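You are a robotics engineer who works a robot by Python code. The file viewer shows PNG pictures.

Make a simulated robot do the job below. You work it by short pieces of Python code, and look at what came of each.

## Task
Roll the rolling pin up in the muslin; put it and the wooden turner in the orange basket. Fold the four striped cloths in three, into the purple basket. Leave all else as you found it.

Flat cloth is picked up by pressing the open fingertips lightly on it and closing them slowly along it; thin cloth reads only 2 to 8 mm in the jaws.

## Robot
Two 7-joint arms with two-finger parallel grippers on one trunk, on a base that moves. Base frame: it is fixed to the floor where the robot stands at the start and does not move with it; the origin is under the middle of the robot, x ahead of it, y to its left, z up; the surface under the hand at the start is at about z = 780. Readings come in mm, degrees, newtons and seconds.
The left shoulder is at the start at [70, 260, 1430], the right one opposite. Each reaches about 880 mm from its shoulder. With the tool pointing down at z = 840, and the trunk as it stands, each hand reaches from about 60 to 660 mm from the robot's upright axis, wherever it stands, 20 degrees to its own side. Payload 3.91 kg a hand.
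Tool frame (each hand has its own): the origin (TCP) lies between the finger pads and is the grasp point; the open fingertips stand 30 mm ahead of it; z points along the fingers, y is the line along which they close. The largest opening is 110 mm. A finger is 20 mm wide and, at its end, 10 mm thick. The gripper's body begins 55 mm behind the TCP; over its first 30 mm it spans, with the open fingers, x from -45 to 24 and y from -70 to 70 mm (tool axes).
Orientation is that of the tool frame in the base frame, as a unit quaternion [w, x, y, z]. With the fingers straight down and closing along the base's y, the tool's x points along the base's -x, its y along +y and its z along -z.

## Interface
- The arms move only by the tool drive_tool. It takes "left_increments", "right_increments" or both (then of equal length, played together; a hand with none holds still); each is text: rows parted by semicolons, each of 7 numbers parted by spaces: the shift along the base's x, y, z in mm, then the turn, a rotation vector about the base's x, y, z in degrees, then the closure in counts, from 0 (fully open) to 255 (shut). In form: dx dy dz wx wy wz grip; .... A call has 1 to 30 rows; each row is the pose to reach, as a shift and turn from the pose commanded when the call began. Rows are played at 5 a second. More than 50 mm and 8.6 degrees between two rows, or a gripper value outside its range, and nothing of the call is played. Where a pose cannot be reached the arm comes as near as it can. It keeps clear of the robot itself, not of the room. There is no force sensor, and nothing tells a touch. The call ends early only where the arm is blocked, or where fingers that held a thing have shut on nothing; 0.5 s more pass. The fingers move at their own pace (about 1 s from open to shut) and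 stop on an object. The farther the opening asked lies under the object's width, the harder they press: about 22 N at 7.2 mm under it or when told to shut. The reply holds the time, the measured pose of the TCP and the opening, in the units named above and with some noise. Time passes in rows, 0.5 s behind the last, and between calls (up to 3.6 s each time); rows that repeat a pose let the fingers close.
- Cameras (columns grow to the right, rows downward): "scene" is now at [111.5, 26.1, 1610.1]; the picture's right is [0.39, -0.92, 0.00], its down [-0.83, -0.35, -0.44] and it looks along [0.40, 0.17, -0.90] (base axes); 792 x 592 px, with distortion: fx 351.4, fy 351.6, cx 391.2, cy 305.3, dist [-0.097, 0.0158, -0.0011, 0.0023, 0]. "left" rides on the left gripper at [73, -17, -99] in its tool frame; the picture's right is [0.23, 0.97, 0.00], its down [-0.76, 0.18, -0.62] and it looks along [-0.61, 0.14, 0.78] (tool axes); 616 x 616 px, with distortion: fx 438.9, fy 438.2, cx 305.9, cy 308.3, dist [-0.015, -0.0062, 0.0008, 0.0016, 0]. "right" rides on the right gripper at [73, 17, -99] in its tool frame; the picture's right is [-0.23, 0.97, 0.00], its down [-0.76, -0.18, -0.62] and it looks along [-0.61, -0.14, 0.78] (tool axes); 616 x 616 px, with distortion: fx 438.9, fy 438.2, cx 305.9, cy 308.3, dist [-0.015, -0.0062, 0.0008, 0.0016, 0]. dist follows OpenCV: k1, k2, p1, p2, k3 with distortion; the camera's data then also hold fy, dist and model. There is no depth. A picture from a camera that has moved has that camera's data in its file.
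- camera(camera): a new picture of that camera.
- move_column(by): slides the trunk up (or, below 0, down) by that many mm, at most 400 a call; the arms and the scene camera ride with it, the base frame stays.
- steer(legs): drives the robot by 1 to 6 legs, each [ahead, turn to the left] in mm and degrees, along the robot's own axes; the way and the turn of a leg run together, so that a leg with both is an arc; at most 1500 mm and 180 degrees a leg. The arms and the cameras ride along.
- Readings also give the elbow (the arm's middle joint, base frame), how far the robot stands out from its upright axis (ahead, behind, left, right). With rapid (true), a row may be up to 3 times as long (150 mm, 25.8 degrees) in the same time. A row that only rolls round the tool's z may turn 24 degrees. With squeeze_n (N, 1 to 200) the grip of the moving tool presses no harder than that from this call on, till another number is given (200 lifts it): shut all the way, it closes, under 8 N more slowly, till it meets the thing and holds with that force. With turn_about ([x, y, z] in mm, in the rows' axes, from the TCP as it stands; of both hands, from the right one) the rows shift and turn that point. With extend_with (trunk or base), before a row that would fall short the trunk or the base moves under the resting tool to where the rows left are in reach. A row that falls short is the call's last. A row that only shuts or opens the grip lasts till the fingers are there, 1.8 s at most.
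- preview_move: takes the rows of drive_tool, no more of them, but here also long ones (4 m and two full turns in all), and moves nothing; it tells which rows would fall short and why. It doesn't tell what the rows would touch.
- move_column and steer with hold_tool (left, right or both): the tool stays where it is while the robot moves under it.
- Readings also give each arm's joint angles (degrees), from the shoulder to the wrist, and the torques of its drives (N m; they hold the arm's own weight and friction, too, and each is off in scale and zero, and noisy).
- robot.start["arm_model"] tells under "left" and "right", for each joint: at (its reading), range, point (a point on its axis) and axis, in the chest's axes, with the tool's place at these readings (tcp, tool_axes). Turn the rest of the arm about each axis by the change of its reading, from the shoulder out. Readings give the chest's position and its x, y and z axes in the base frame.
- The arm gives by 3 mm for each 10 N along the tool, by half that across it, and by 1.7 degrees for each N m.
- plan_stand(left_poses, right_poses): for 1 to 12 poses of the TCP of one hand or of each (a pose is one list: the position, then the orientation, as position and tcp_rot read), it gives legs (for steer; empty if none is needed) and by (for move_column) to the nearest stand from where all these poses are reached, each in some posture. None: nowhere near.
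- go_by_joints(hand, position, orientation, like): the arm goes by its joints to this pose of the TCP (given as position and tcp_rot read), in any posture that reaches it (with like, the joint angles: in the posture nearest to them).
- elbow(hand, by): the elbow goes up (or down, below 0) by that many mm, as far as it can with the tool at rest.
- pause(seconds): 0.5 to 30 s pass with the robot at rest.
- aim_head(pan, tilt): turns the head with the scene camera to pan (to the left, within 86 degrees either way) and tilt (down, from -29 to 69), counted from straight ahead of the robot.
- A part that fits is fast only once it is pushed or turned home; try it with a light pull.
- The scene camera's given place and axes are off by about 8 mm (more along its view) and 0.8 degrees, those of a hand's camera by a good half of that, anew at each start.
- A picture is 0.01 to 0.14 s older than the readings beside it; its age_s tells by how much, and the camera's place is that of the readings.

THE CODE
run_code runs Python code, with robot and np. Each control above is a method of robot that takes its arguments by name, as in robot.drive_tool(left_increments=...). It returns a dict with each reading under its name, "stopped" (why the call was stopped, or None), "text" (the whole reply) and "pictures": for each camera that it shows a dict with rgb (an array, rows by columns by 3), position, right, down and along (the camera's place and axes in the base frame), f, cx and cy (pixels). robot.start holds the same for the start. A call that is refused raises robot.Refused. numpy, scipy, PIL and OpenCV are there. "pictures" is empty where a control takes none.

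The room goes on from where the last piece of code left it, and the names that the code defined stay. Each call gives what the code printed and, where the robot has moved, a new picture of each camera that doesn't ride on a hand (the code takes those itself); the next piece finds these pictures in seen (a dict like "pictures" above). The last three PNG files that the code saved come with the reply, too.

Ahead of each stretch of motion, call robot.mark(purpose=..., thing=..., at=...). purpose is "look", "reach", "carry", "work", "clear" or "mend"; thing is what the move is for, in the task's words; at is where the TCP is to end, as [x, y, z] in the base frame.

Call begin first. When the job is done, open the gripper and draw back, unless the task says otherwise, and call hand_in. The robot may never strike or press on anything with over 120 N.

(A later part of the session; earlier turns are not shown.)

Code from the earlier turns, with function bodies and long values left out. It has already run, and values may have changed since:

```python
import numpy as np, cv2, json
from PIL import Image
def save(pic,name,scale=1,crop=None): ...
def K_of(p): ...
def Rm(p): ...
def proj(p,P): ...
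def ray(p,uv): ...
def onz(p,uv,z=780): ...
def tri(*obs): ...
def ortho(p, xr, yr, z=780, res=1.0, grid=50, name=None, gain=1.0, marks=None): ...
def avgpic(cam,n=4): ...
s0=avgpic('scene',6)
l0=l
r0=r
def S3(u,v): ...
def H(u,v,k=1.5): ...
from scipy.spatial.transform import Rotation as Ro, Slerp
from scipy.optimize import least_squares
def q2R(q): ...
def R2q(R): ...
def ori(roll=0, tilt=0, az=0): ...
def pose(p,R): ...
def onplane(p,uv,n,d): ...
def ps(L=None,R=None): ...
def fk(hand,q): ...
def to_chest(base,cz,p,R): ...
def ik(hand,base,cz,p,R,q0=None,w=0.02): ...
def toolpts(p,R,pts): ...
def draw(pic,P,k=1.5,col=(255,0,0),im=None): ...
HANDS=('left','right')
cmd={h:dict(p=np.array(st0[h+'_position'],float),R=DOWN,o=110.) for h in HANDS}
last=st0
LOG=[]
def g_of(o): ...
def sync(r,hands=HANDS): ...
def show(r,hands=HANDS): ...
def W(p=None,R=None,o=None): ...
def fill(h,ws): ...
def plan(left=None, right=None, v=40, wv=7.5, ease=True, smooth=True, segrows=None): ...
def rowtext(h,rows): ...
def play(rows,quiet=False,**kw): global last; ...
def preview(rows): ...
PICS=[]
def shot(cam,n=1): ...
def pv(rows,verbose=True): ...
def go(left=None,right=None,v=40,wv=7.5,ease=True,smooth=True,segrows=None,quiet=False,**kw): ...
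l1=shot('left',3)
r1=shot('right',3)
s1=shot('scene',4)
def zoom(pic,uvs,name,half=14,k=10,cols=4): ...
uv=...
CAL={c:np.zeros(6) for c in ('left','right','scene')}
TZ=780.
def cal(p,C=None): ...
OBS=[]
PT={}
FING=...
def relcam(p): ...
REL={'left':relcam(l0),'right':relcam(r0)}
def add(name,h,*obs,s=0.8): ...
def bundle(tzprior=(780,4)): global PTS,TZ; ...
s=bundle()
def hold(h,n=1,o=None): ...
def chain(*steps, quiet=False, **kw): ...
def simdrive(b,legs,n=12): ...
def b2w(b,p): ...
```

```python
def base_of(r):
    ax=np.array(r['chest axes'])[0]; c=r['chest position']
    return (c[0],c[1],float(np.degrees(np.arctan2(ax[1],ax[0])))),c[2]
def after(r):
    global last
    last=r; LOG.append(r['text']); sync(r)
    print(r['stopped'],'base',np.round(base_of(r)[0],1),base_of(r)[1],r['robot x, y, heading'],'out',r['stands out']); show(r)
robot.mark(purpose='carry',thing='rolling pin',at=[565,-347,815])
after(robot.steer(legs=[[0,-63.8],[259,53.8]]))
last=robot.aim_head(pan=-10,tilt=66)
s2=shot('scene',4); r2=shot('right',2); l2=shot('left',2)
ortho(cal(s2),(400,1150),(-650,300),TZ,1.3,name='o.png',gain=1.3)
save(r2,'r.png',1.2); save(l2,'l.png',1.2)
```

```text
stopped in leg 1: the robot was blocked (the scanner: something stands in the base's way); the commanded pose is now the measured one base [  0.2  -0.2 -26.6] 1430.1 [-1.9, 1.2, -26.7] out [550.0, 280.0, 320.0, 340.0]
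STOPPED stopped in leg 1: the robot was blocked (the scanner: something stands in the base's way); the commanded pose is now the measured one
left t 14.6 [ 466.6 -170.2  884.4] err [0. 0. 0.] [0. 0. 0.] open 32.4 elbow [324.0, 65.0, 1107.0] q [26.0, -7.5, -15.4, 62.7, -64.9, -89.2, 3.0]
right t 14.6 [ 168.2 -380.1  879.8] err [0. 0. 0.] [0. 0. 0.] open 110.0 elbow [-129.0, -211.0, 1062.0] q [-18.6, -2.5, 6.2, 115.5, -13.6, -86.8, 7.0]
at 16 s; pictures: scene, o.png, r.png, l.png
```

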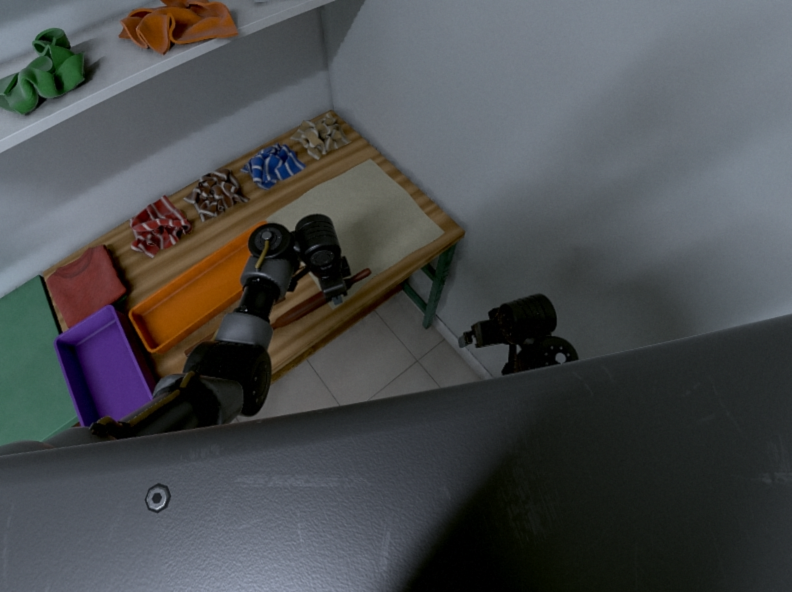

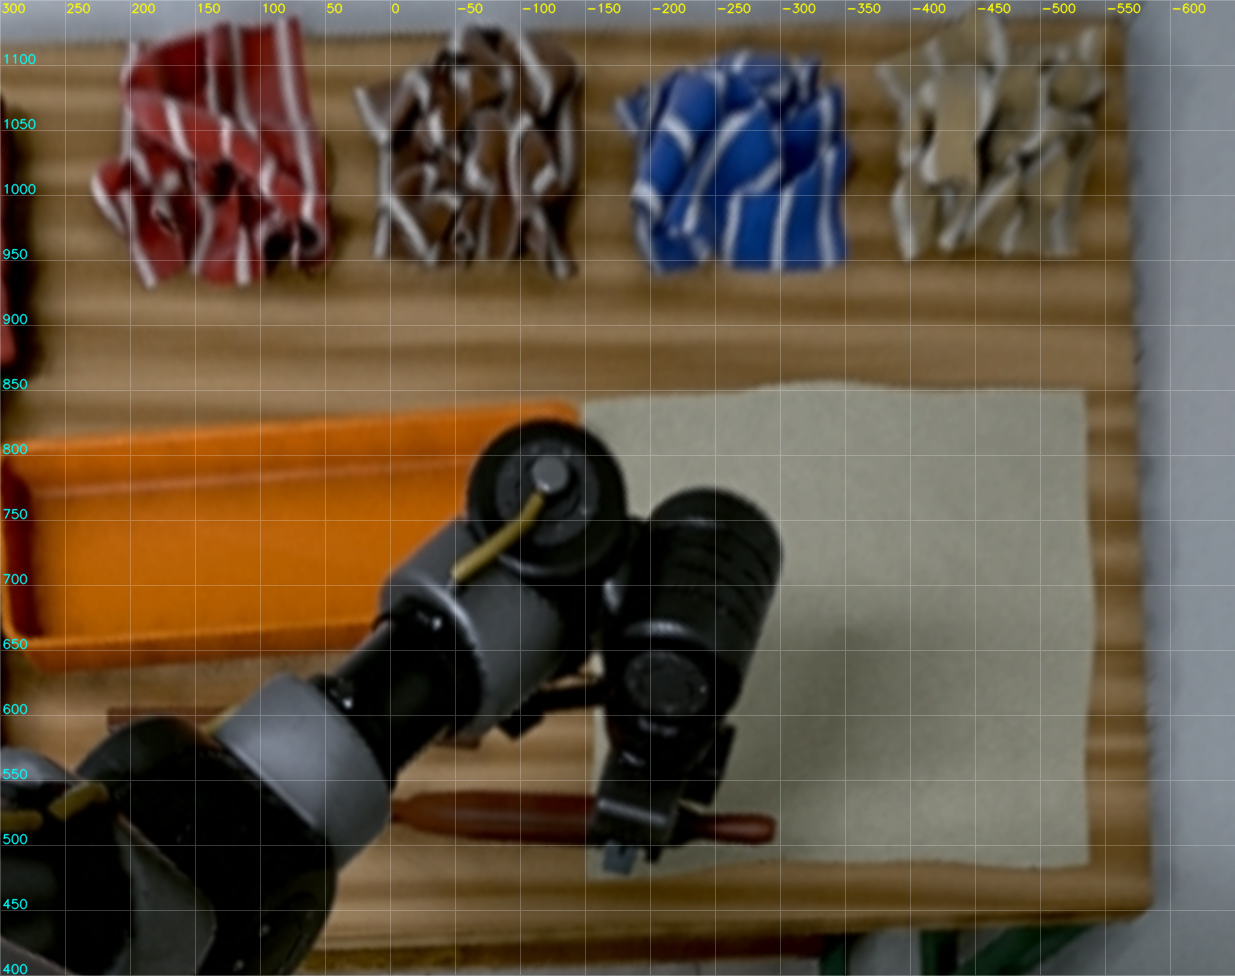

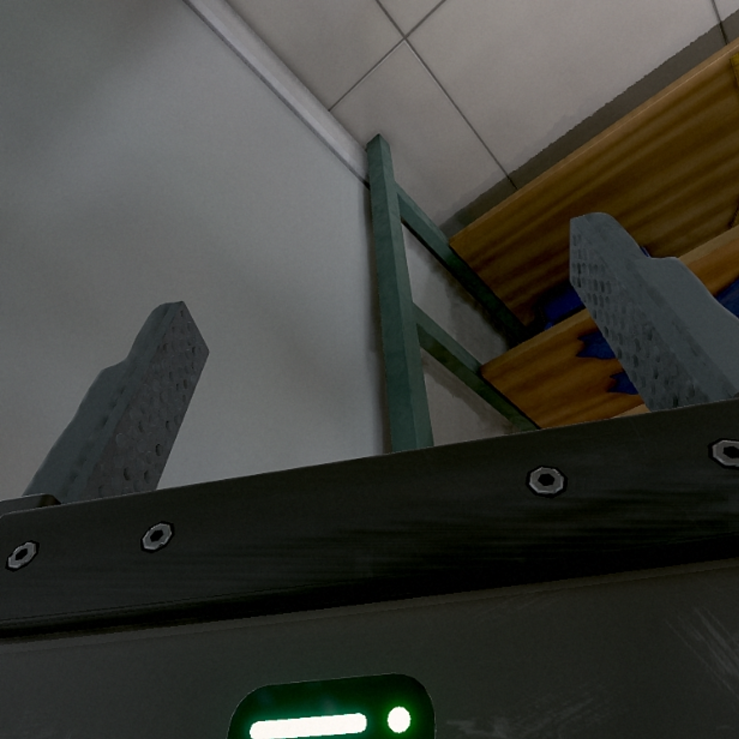

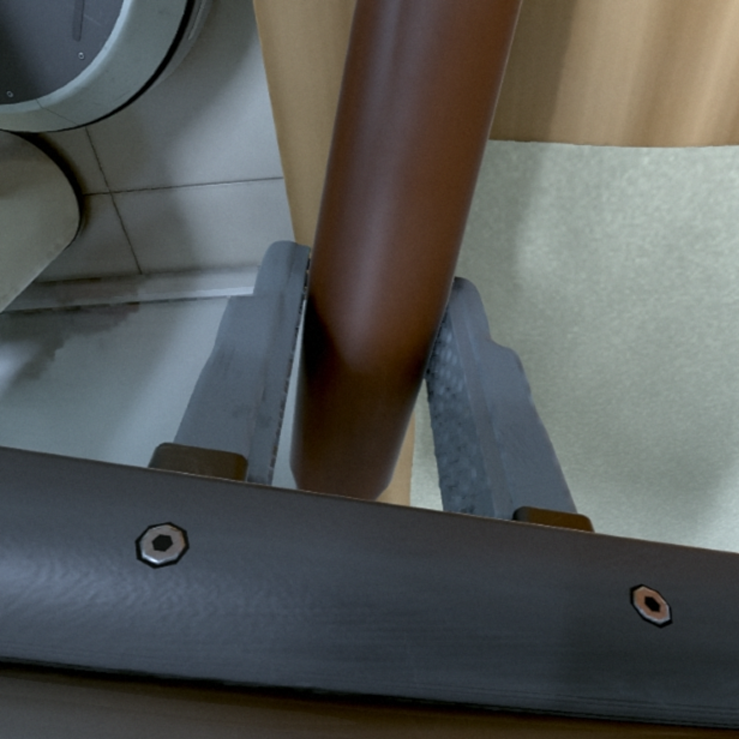

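```python
print(LOG[-1])
for z in (0,150,300,450,600):
    print(z,onz(cal(l2),[H(80,210,1.2),H(30,135,1.2),H(0,310,1.2),H(55,265,1.2)],z)[:,:2].round(0).tolist())
for z in (100,200,300):
    print('base rim',z,onz(cal(l2),[H(185,10,1.2),H(140,90,1.2),H(40,130,1.2)],z)[:,:2].round(0).tolist())
a=ortho(cal(l2),(-300,600),(-800,100),0,0.8,grid=100,gain=1.5); b=ortho(cal(r2),(-300,600),(-800,100),0,0.8,grid=100,gain=1.8)
Image.fromarray(np.hstack([a,b])).save('o.png')
save(np.clip(l2['rgb']*1.8,0,255).astype(np.uint8),'l.png',3.5,(0,0,260,380))
save(np.clip(s2['rgb']*2.2,0,255).astype(np.uint8),'s.png',4,(380,240,640,420))
```

```text
t: 14.6
left_position: [466.6, -170.2, 884.4]
left_tcp_rot: [0.001, 0.797, 0.604, -0.004]
left_opening: 32.4
left_joint angles: [26.0, -7.5, -15.4, 62.7, -64.9, -89.2, 3.0]
left_joint torques: [23.55, -3.97, 0.87, 5.58, -0.06, 0.12, -0.11]
left_elbow: [324.0, 65.0, 1107.0]
right_position: [168.2, -380.1, 879.8]
right_tcp_rot: [0.084, 0.23, 0.969, -0.02]
right_opening: 110.0
right_joint angles: [-18.6, -2.5, 6.2, 115.5, -13.6, -86.8, 7.0]
right_joint torques: [0.99, 0.52, -0.24, 7.66, 0.28, 0.28, 0.22]
right_elbow: [-129.0, -211.0, 1062.0]
trunk travel left (down, up): [-940.0, 0.0]
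robot x, y, heading: [-1.9, 1.2, -26.7]
stands out: [550.0, 280.0, 320.0, 340.0]
chest position: [0.2, -0.2, 1430.1]
chest axes: [[0.8943, -0.4475, -0.0002], [0.4475, 0.8943, 0.0001], [0.0001, -0.0002, 1.0]]
head pan, tilt: [23.0, 64.0]
stopped in leg 1: the robot was blocked (the scanner: something stands in the base's way); the commanded pose is now the measured one
0 [[-109.0, -464.0], [-146.0, -324.0], [-378.0, -680.0], [-207.0, -578.0]]
150 [[-20.0, -408.0], [-51.0, -289.0], [-247.0, -590.0], [-103.0, -504.0]]
300 [[70.0, -352.0], [44.0, -254.0], [-117.0, -501.0], [1.0, -430.0]]
450 [[159.0, -296.0], [139.0, -220.0], [14.0, -411.0], [106.0, -357.0]]
600 [[248.0, -239.0], [233.0, -185.0], [144.0, -322.0], [210.0, -283.0]]
base rim 100 [[209.0, -151.0], [114.0, -247.0], [-63.0, -294.0]]
base rim 200 [[238.0, -145.0], [155.0, -230.0], [-2.0, -272.0]]
base rim 300 [[268.0, -139.0], [196.0, -213.0], [59.0, -250.0]]
at 16 s; pictures: o.png, l.png, s.png
```

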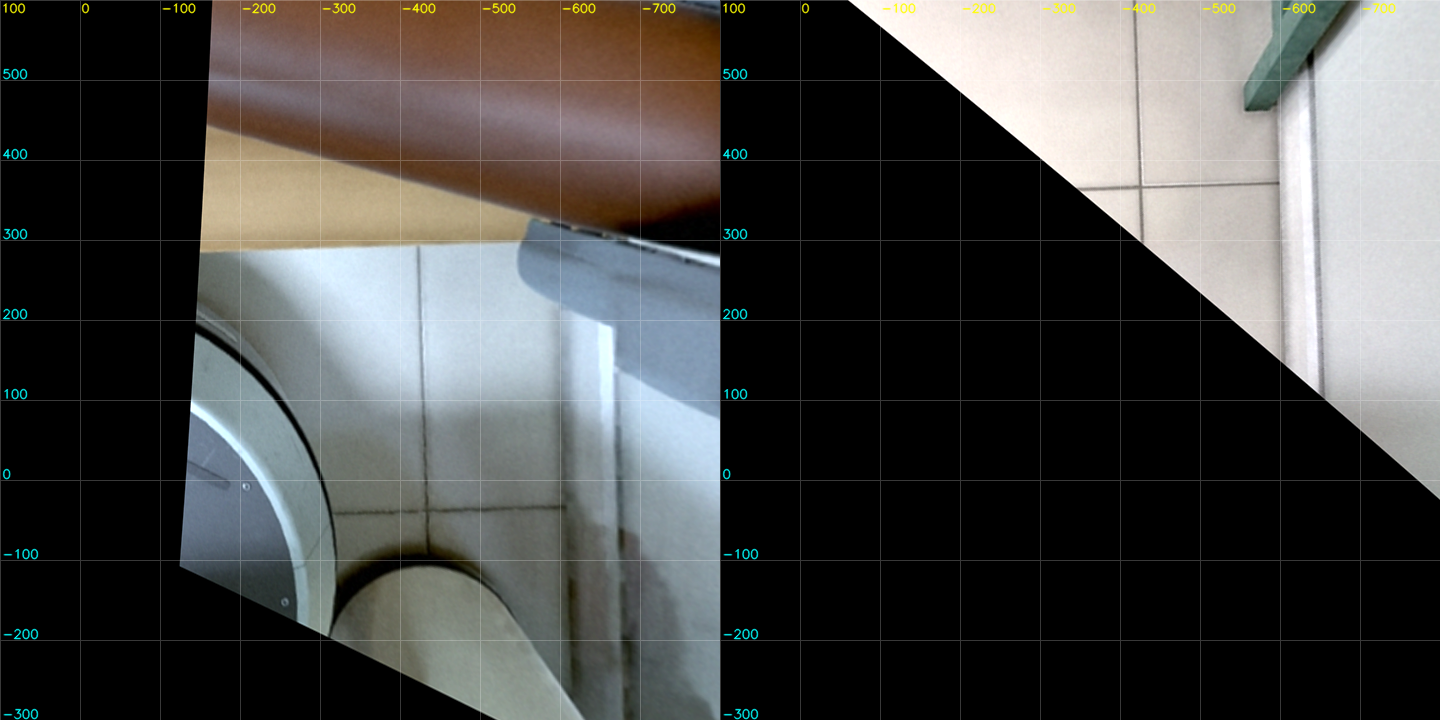

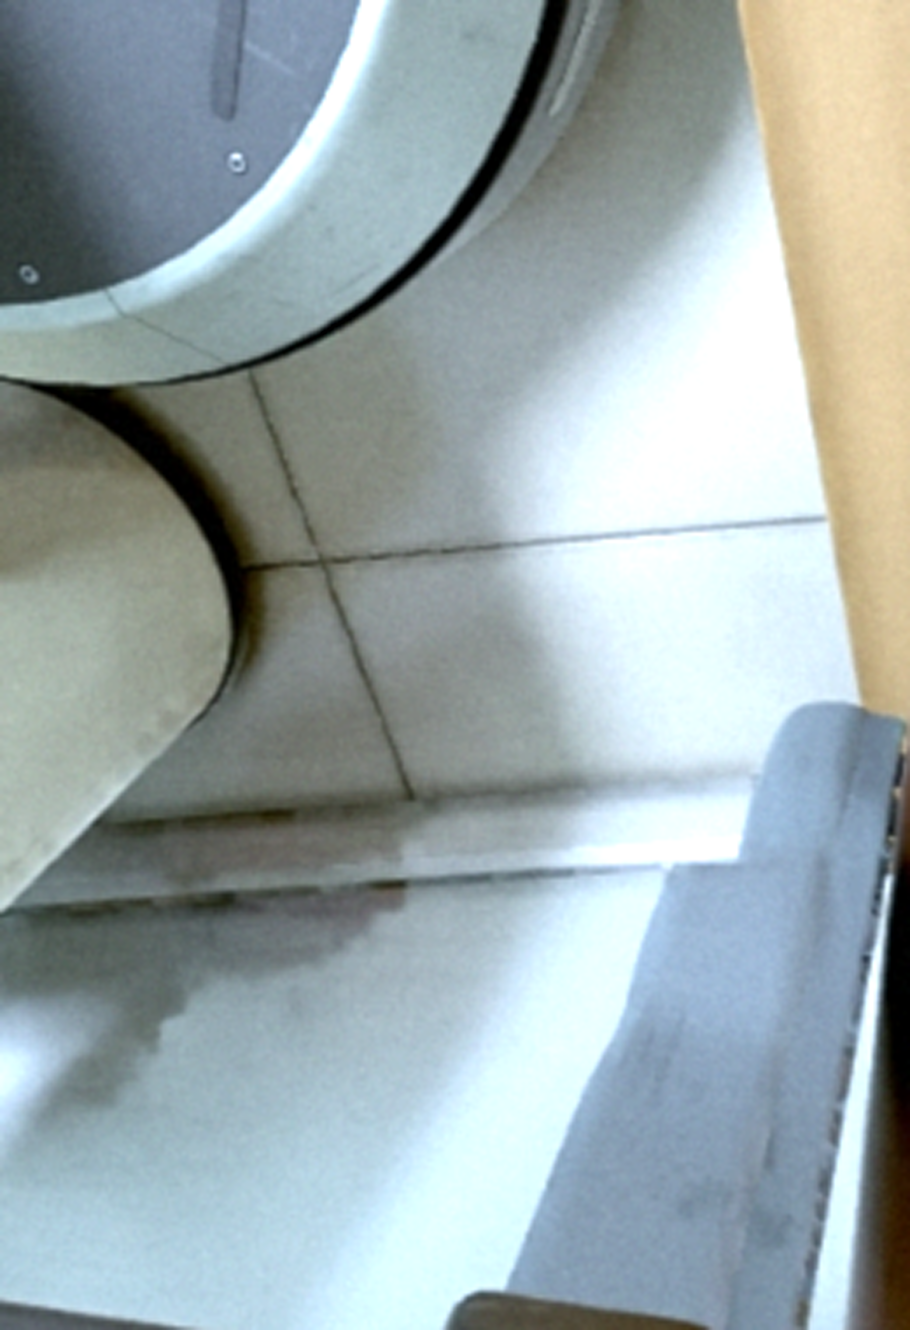

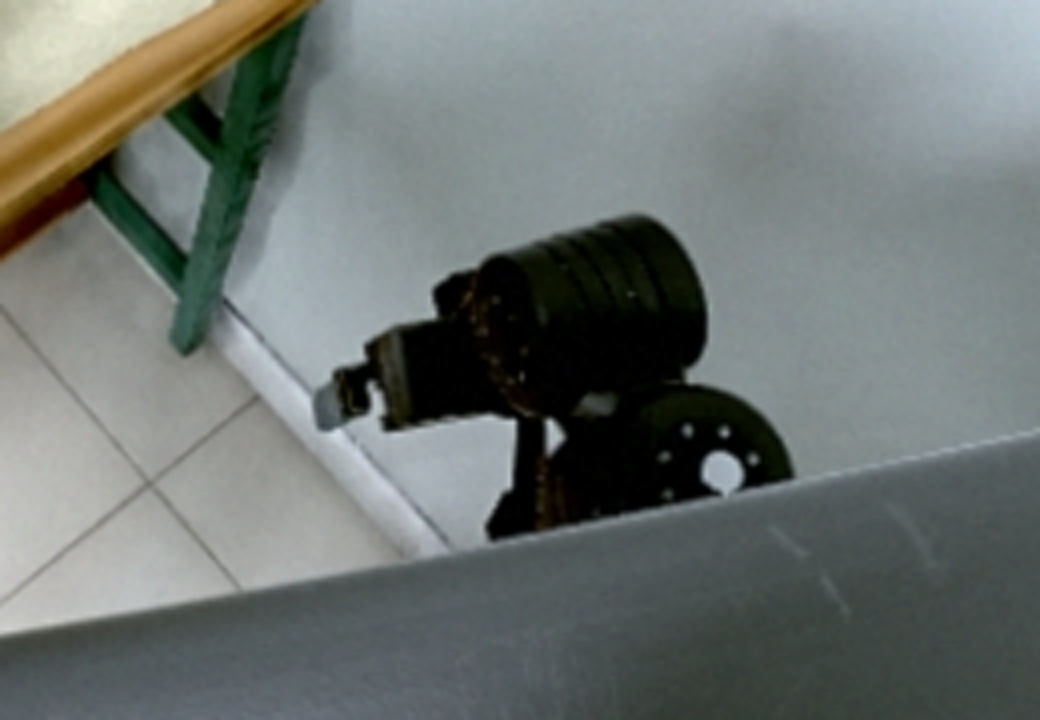

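```python
legs=[[170,0],[65,14.6]]
tr=simdrive(base_of(last)[0],legs); print(tr[-1].round(1),[round(min(b2w(b,p)[1] for b in tr)) for p in ((524,-102),(320,-335),(70,-320),(-21,-310))])
robot.mark(purpose='carry',thing='rolling pin',at=[565,-347,815])
after(robot.steer(legs=legs))
s2=shot('scene',4); r2=shot('right',2); l2=shot('left',2)
ortho(cal(s2),(400,1150),(-650,300),TZ,1.3,name='o.png',gain=1.3)
save(r2,'r.png',1.2)
```

```text
[213.4 -97.7 -12. ] [-402, -519, -425, -397]
None base [212.3 -96.6 -12.3] 1430.1 [211.8, -97.7, -12.5] out [550.0, 280.0, 320.0, 330.0]
left t 18.8 [ 706.  -146.8  884.3] err [0. 0. 0.] [0. 0. 0.] open 32.4 elbow [510.0, 46.0, 1107.0] q [26.0, -7.4, -15.5, 62.8, -64.8, -89.2, 3.1]
right t 18.8 [ 468.6 -423.7  879.8] err [0. 0. 0.] [0. 0. 0.] open 110.0 elbow [138.0, -333.0, 1062.0] q [-18.6, -2.6, 6.3, 115.4, -13.6, -86.8, 7.0]
at 19 s; pictures: scene, o.png, r.png
```

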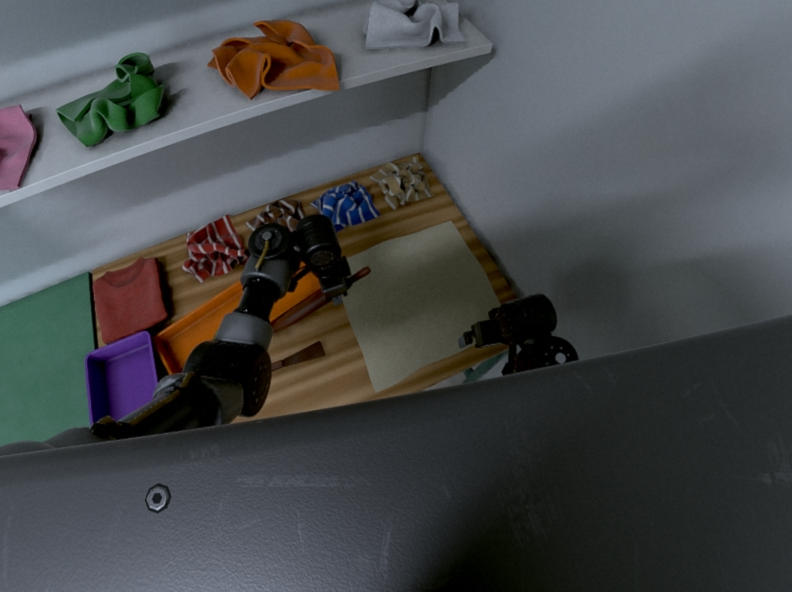

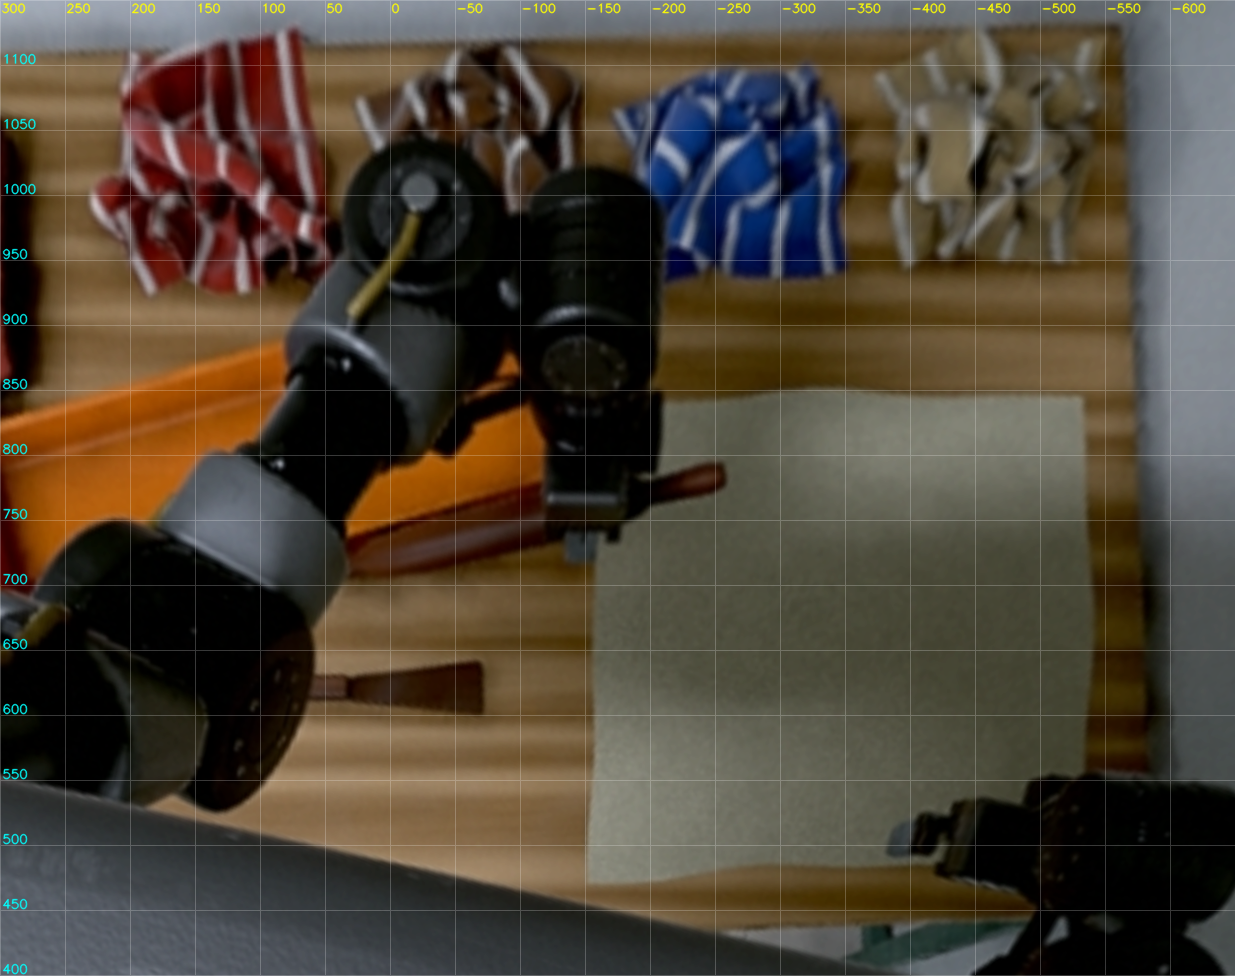

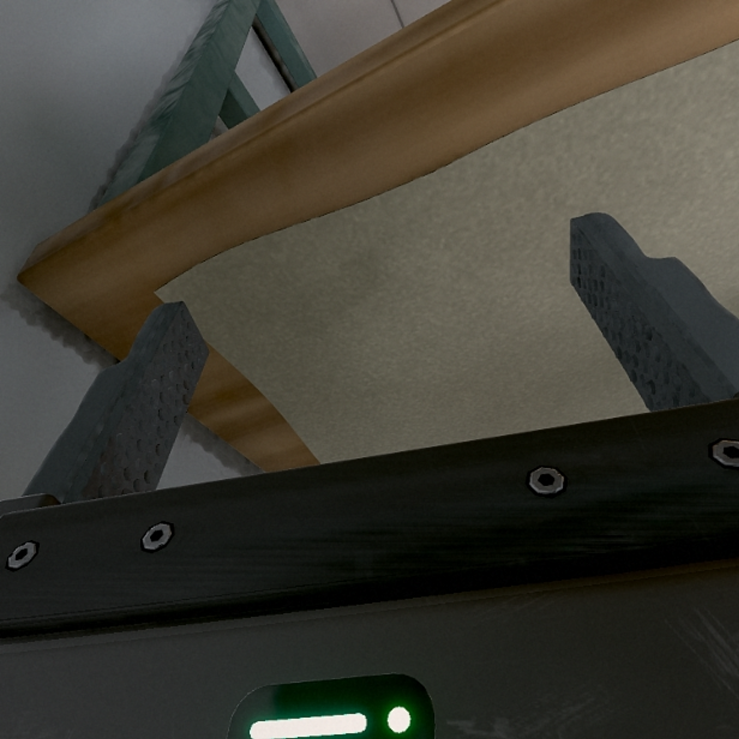

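```python
def bright(p,g=1.8): return np.clip(255*(p['rgb']/255.*g)**0.9,0,255).astype(np.uint8)
save(bright(s2),'s.png',4,(70,190,410,430))
save(l2,'l.png',1.5)
print(LOG[-1])
```

```text
t: 18.8
left_position: [706.0, -146.8, 884.3]
left_tcp_rot: [0.002, 0.714, 0.7, -0.003]
left_opening: 32.4
left_joint angles: [26.0, -7.4, -15.5, 62.8, -64.8, -89.2, 3.1]
left_joint torques: [23.91, -4.94, 0.95, 6.1, -0.13, 0.2, -0.1]
left_elbow: [510.0, 46.0, 1107.0]
right_position: [468.6, -423.7, 879.8]
right_tcp_rot: [0.086, 0.108, 0.99, -0.009]
right_opening: 110.0
right_joint angles: [-18.6, -2.6, 6.3, 115.4, -13.6, -86.8, 7.0]
right_joint torques: [1.24, 1.2, -0.42, 7.42, 0.33, 0.19, 0.27]
right_elbow: [138.0, -333.0, 1062.0]
trunk travel left (down, up): [-940.0, 0.0]
robot x, y, heading: [211.8, -97.7, -12.5]
stands out: [550.0, 280.0, 320.0, 330.0]
chest position: [212.3, -96.6, 1430.1]
chest axes: [[0.977, -0.2131, -0.0006], [0.2131, 0.977, -0.0005], [0.0007, 0.0003, 1.0]]
head pan, tilt: [-10.1, 65.9]
at 19 s; pictures: s.png, l.png
```

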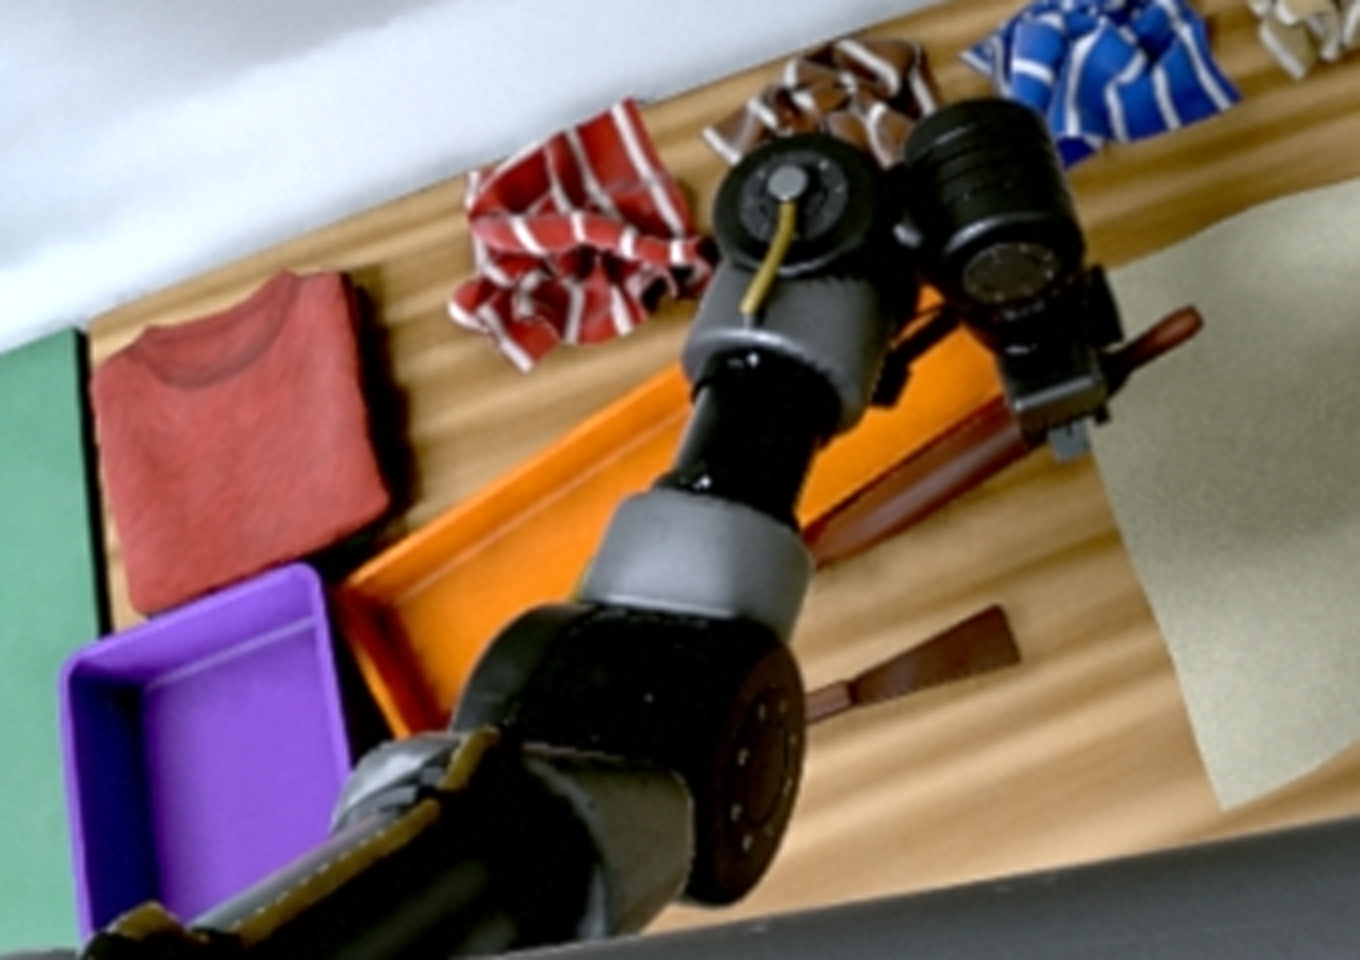

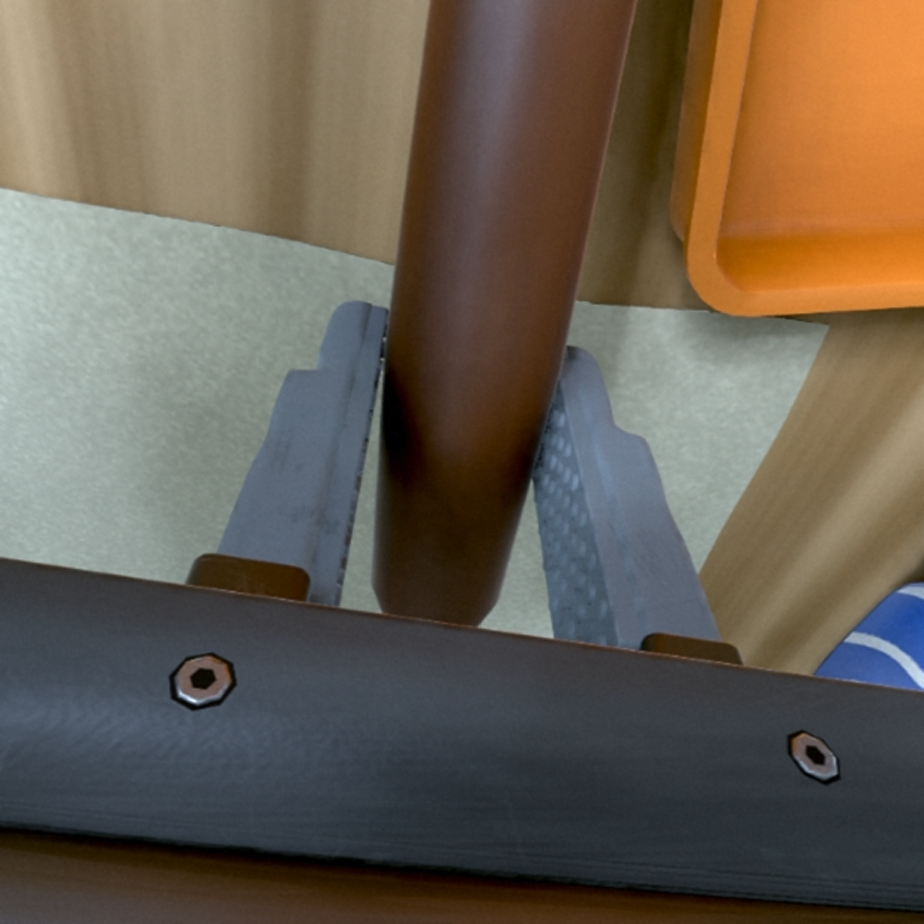

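```python
prof=[(0,16.6),(30,16.4),(60,15.7),(85,14.3),(100,12.8),(110,7.6),(130,8.6),(150,9.6),(160,6)]
def pinpts(c,d):
    d=np.array(d,float); d/=np.linalg.norm(d); a=np.cross(d,[0,0,1.]); a/=np.linalg.norm(a); b=np.cross(d,a); out=[]
    for s,r in prof:
        for sg in (-1,1):
            out.append([c+sg*s*d+r*(np.cos(t)*a+np.sin(t)*b) for t in np.linspace(0,2*np.pi,25)])
    return out
def drawlines(p,lines,k,col=(0,255,0),g=1.0):
    im=cv2.resize(bright(p,g),None,fx=k,fy=k,interpolation=cv2.INTER_CUBIC)
    for L in lines:
        uv=proj(cal(p),L)
        if (uv>-5e3).all(): cv2.polylines(im,[np.round(((uv+.5)*k-.5)*16).astype(np.int32)],False,col,1,cv2.LINE_AA,4)
    return im
tp=np.array(last['left_position']); tR=q2R(last['left_tcp_rot']); n=tR.apply([0,1,0])
def S4(u,v): return ((u+.5)/4-.5+70,(v+.5)/4-.5+190)
E=onplane(cal(s2),[S4(1197,316),S4(1110,368),S4(815,545),S4(920,482)],n,n@tp); print(E.round(1))
sA=[p for p in PICS if p['cam']=='scene'][-2]
lA=[p for p in PICS if p['cam']=='left'][-2]
nA=lA['tR'].apply([0,1,0]); EA=onplane(cal(sA),[(370,271),(277,323)],nA,nA@lA['tp']); print(EA.round(1),lA['tR'].inv().apply(EA-lA['tp']).round(1))
print(tR.inv().apply(E-tp).round(1))
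d=E[0]-E[2]; d/=np.linalg.norm(d); c=E[0]-160*d; print(c,d,c-160*d)
Image.fromarray(drawlines(l2,pinpts(c,d),1.5)).save('l.png')
Image.fromarray(drawlines(s2,pinpts(c,d),4,g=1.8)[190*4:430*4,70*4:410*4]).save('s.png')
save(bright(sA),'s2.png',4,(110,190,410,400))
```

```text
[[ 704.3 -234.7  920.3]
 [ 705.3 -180.5  895.8]
 [ 709.2   22.5  805.2]
 [ 707.8  -53.6  838.9]]
[[ 442.5 -256.8  909.2]
 [ 509.1  -18.5  812.7]] [[-90.1  -0.  -24.1]
 [158.   -0.   70.5]]
[[-88.2  -0.  -35.4]
 [-33.8  -0.  -11.3]
 [169.8   0.   77.9]
 [ 93.5  -0.   44.7]]
[707.11192533 -88.6757232  854.96599614] [-0.01752969 -0.91266524  0.40833182] [709.9166754   57.35071477 789.63290505]
at 19 s; pictures: l.png, s.png, s2.png
```

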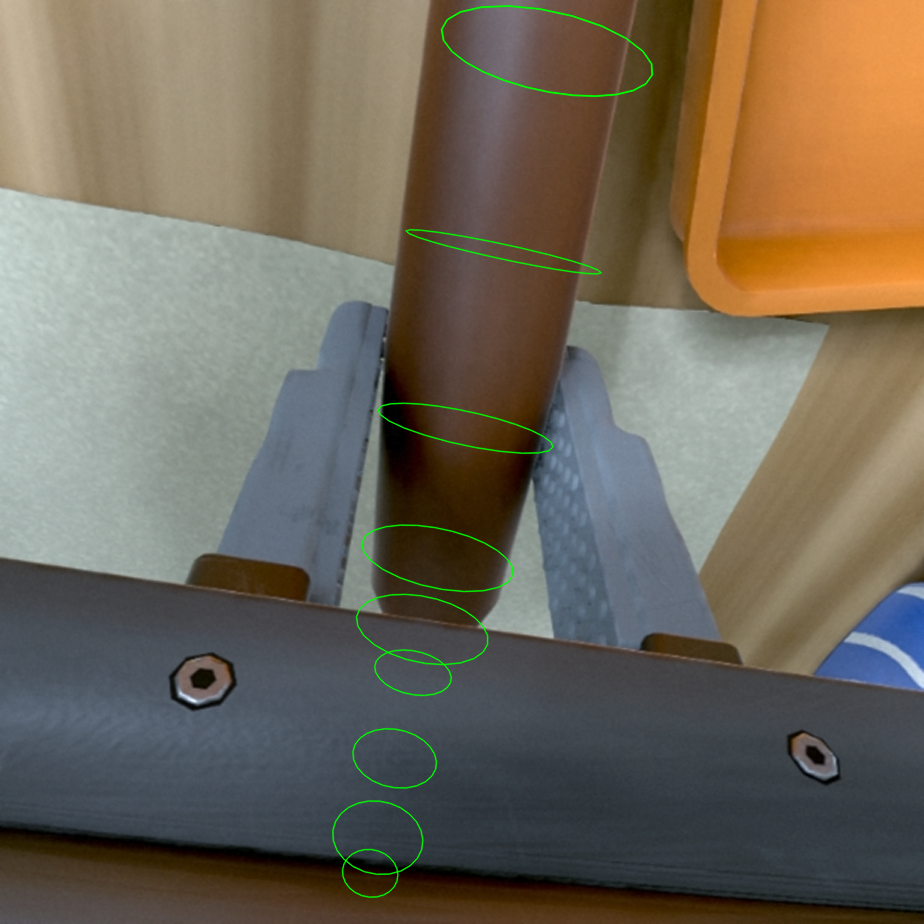

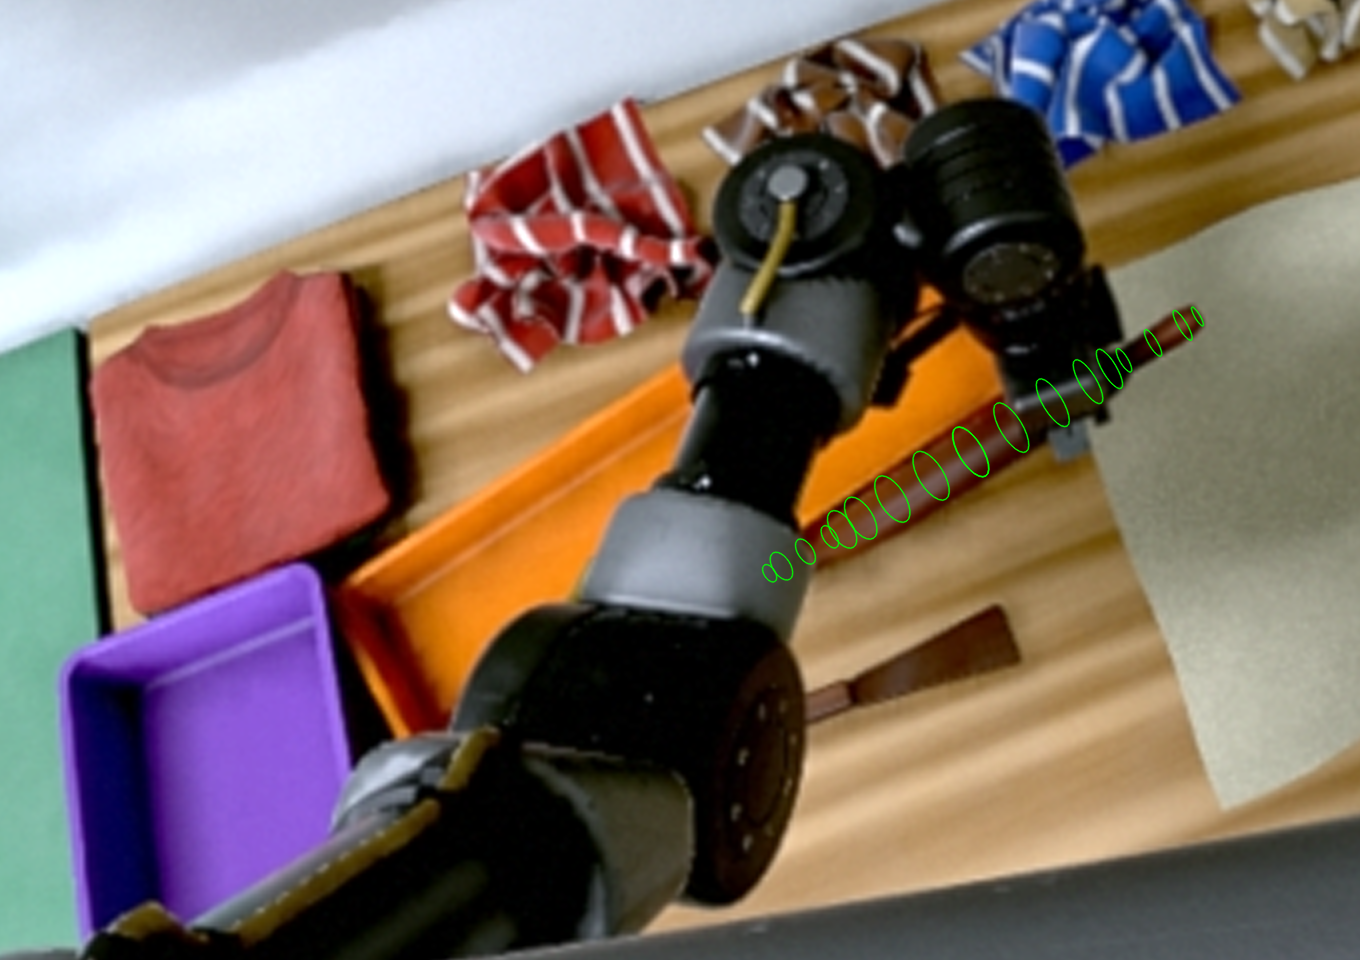

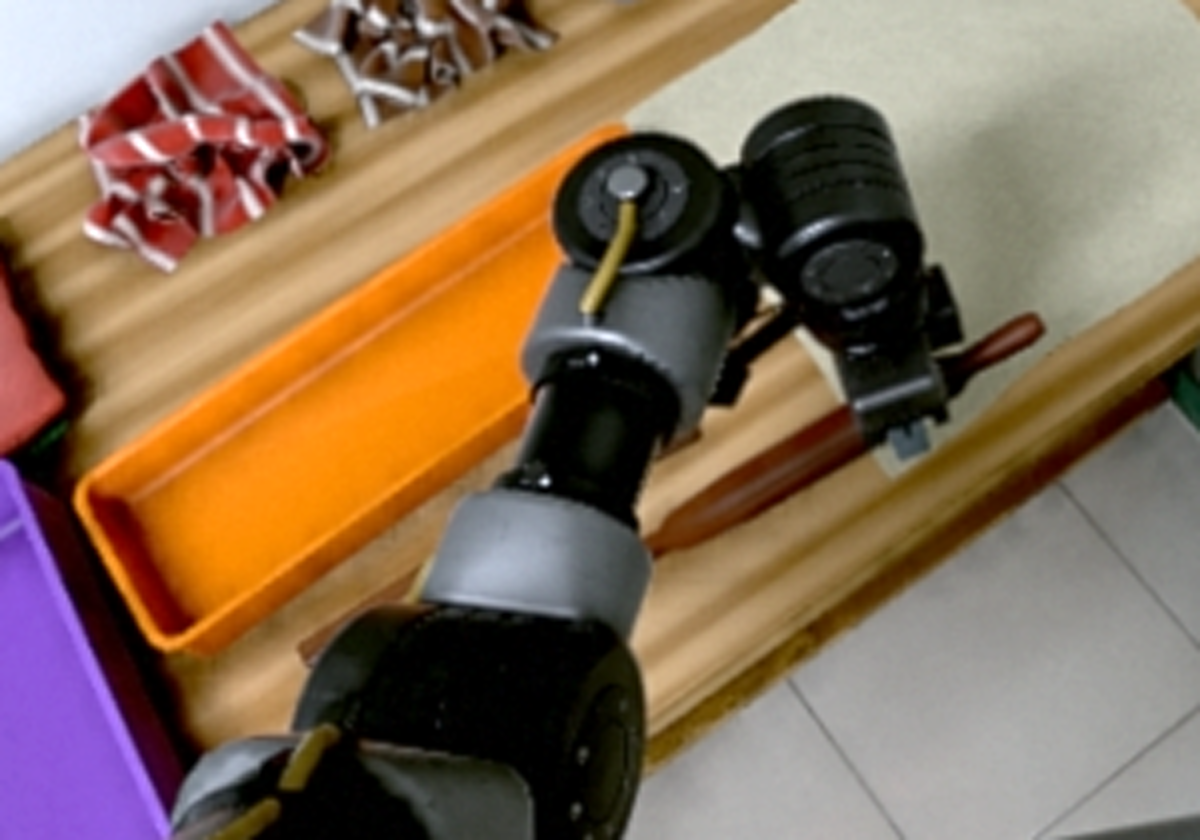

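```python
tpB=np.array([493.4,56.2,885.2]); RB=ori(-78.7); nB=RB.apply([0,1,0])
EB=onplane(cal(s1),[(497,303),(386,303)],nB,nB@tpB); print(EB.round(0),RB.inv().apply(EB-tpB).round(0))
# shelf front edge from two stands
print(tri((cal(s0),(697,107)),(cal(s2),(338,89))), tri((cal(s0),(432,34)),(cal(s2),(12,190))))
print('rim', tri((cal(l0),H(263,425)),(cal(s0),S3(286,403))))
for z in (815,):
    a=ortho(cal(s1),(560,950),(-220,520),z,1.8,gain=1.4); b=ortho(cal(s2),(560,950),(-220,520),z,1.8,gain=1.8)
    Image.fromarray(np.vstack([a,b])).save('o.png')
ortho(cal(l2),(600,950),(-350,0),815,2.5,name='o2.png')
```

```text
[[515. -53. 918.]
 [466. 192. 817.]] [[-111.    0.  -33.]
 [ 139.    0.   68.]]
(array([ 870.5, -261.8, 1234.7]), [0.4, 0.4]) (array([ 841.2,  251.5, 1258. ]), [3.7, 3.7])
rim (array([630.2, 266.7, 812.3]), [2.5, 2.5])
at 19 s; pictures: o.png, o2.png
```

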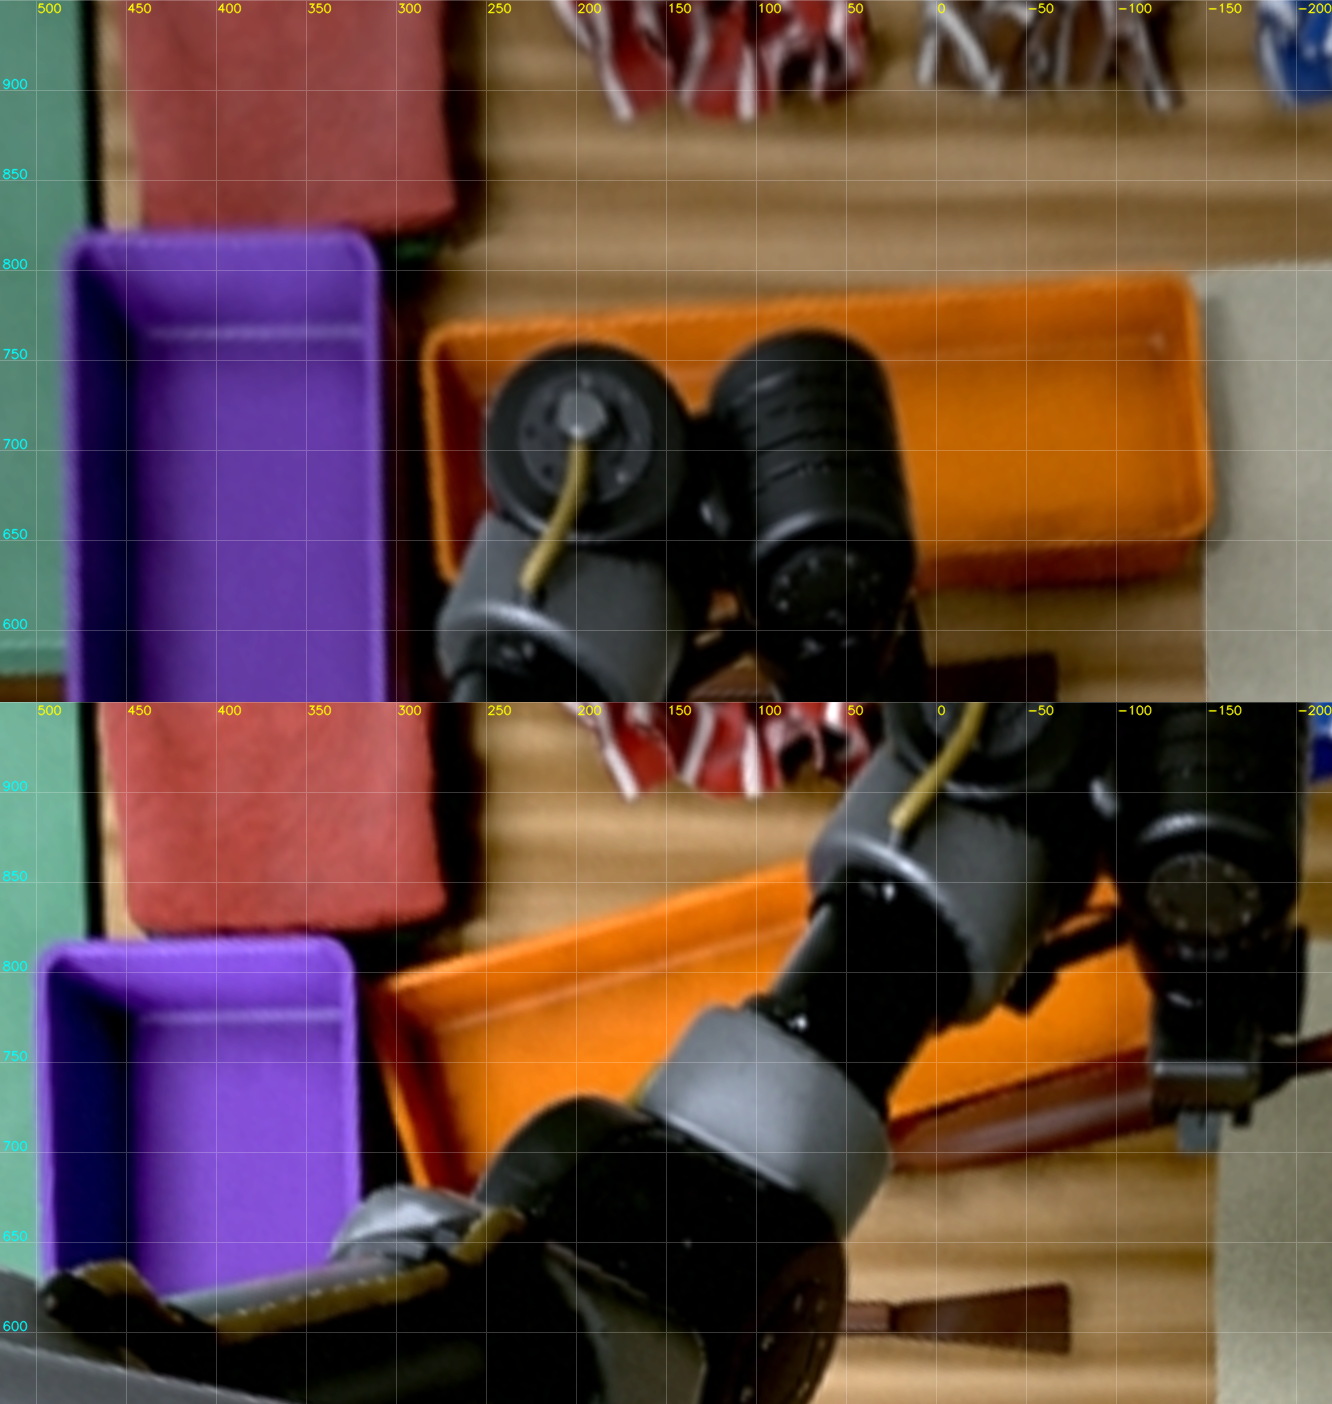

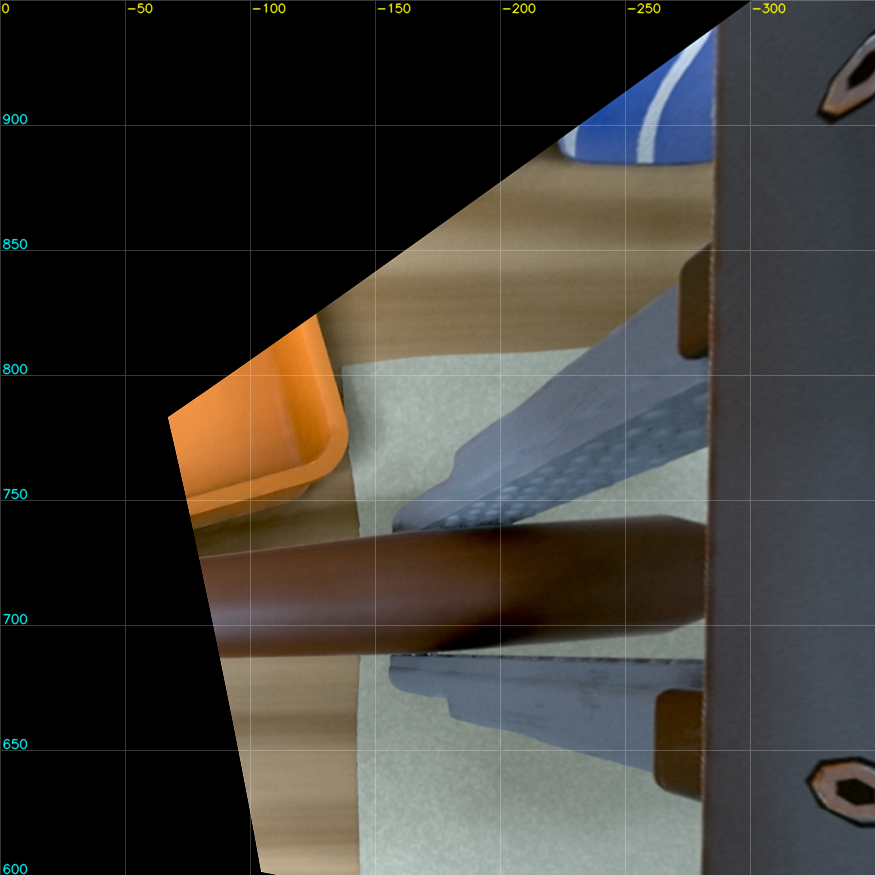

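```python
cmd['left']['o']=0
robot.mark(purpose='mend',thing='rolling pin',at=[680,-165,813])
go(left=[W([690,-155,860],ori(-90)),W([680,-165,813.5],ori(-90))],v=25)
l3=shot('left',2); s3=shot('scene',3)
ortho(cal(s3),(450,950),(-600,150),TZ+16,1.8,name='o.png',gain=1.6)
ortho(cal(l3),(600,780),(-350,-80),TZ+16.5,4,name='o2.png',grid=20)
```

```text
left t 20.2 [ 679.4 -165.   813.7] err [-0.6 -0.   0.2] [ 0.1 -0.1 -0.3] open 32.5 elbow [518.0, 56.0, 1109.0] q [27.7, -4.0, -36.7, 52.1, -45.8, -71.7, 1.1]
at 20 s; pictures: scene, o.png, o2.png
```

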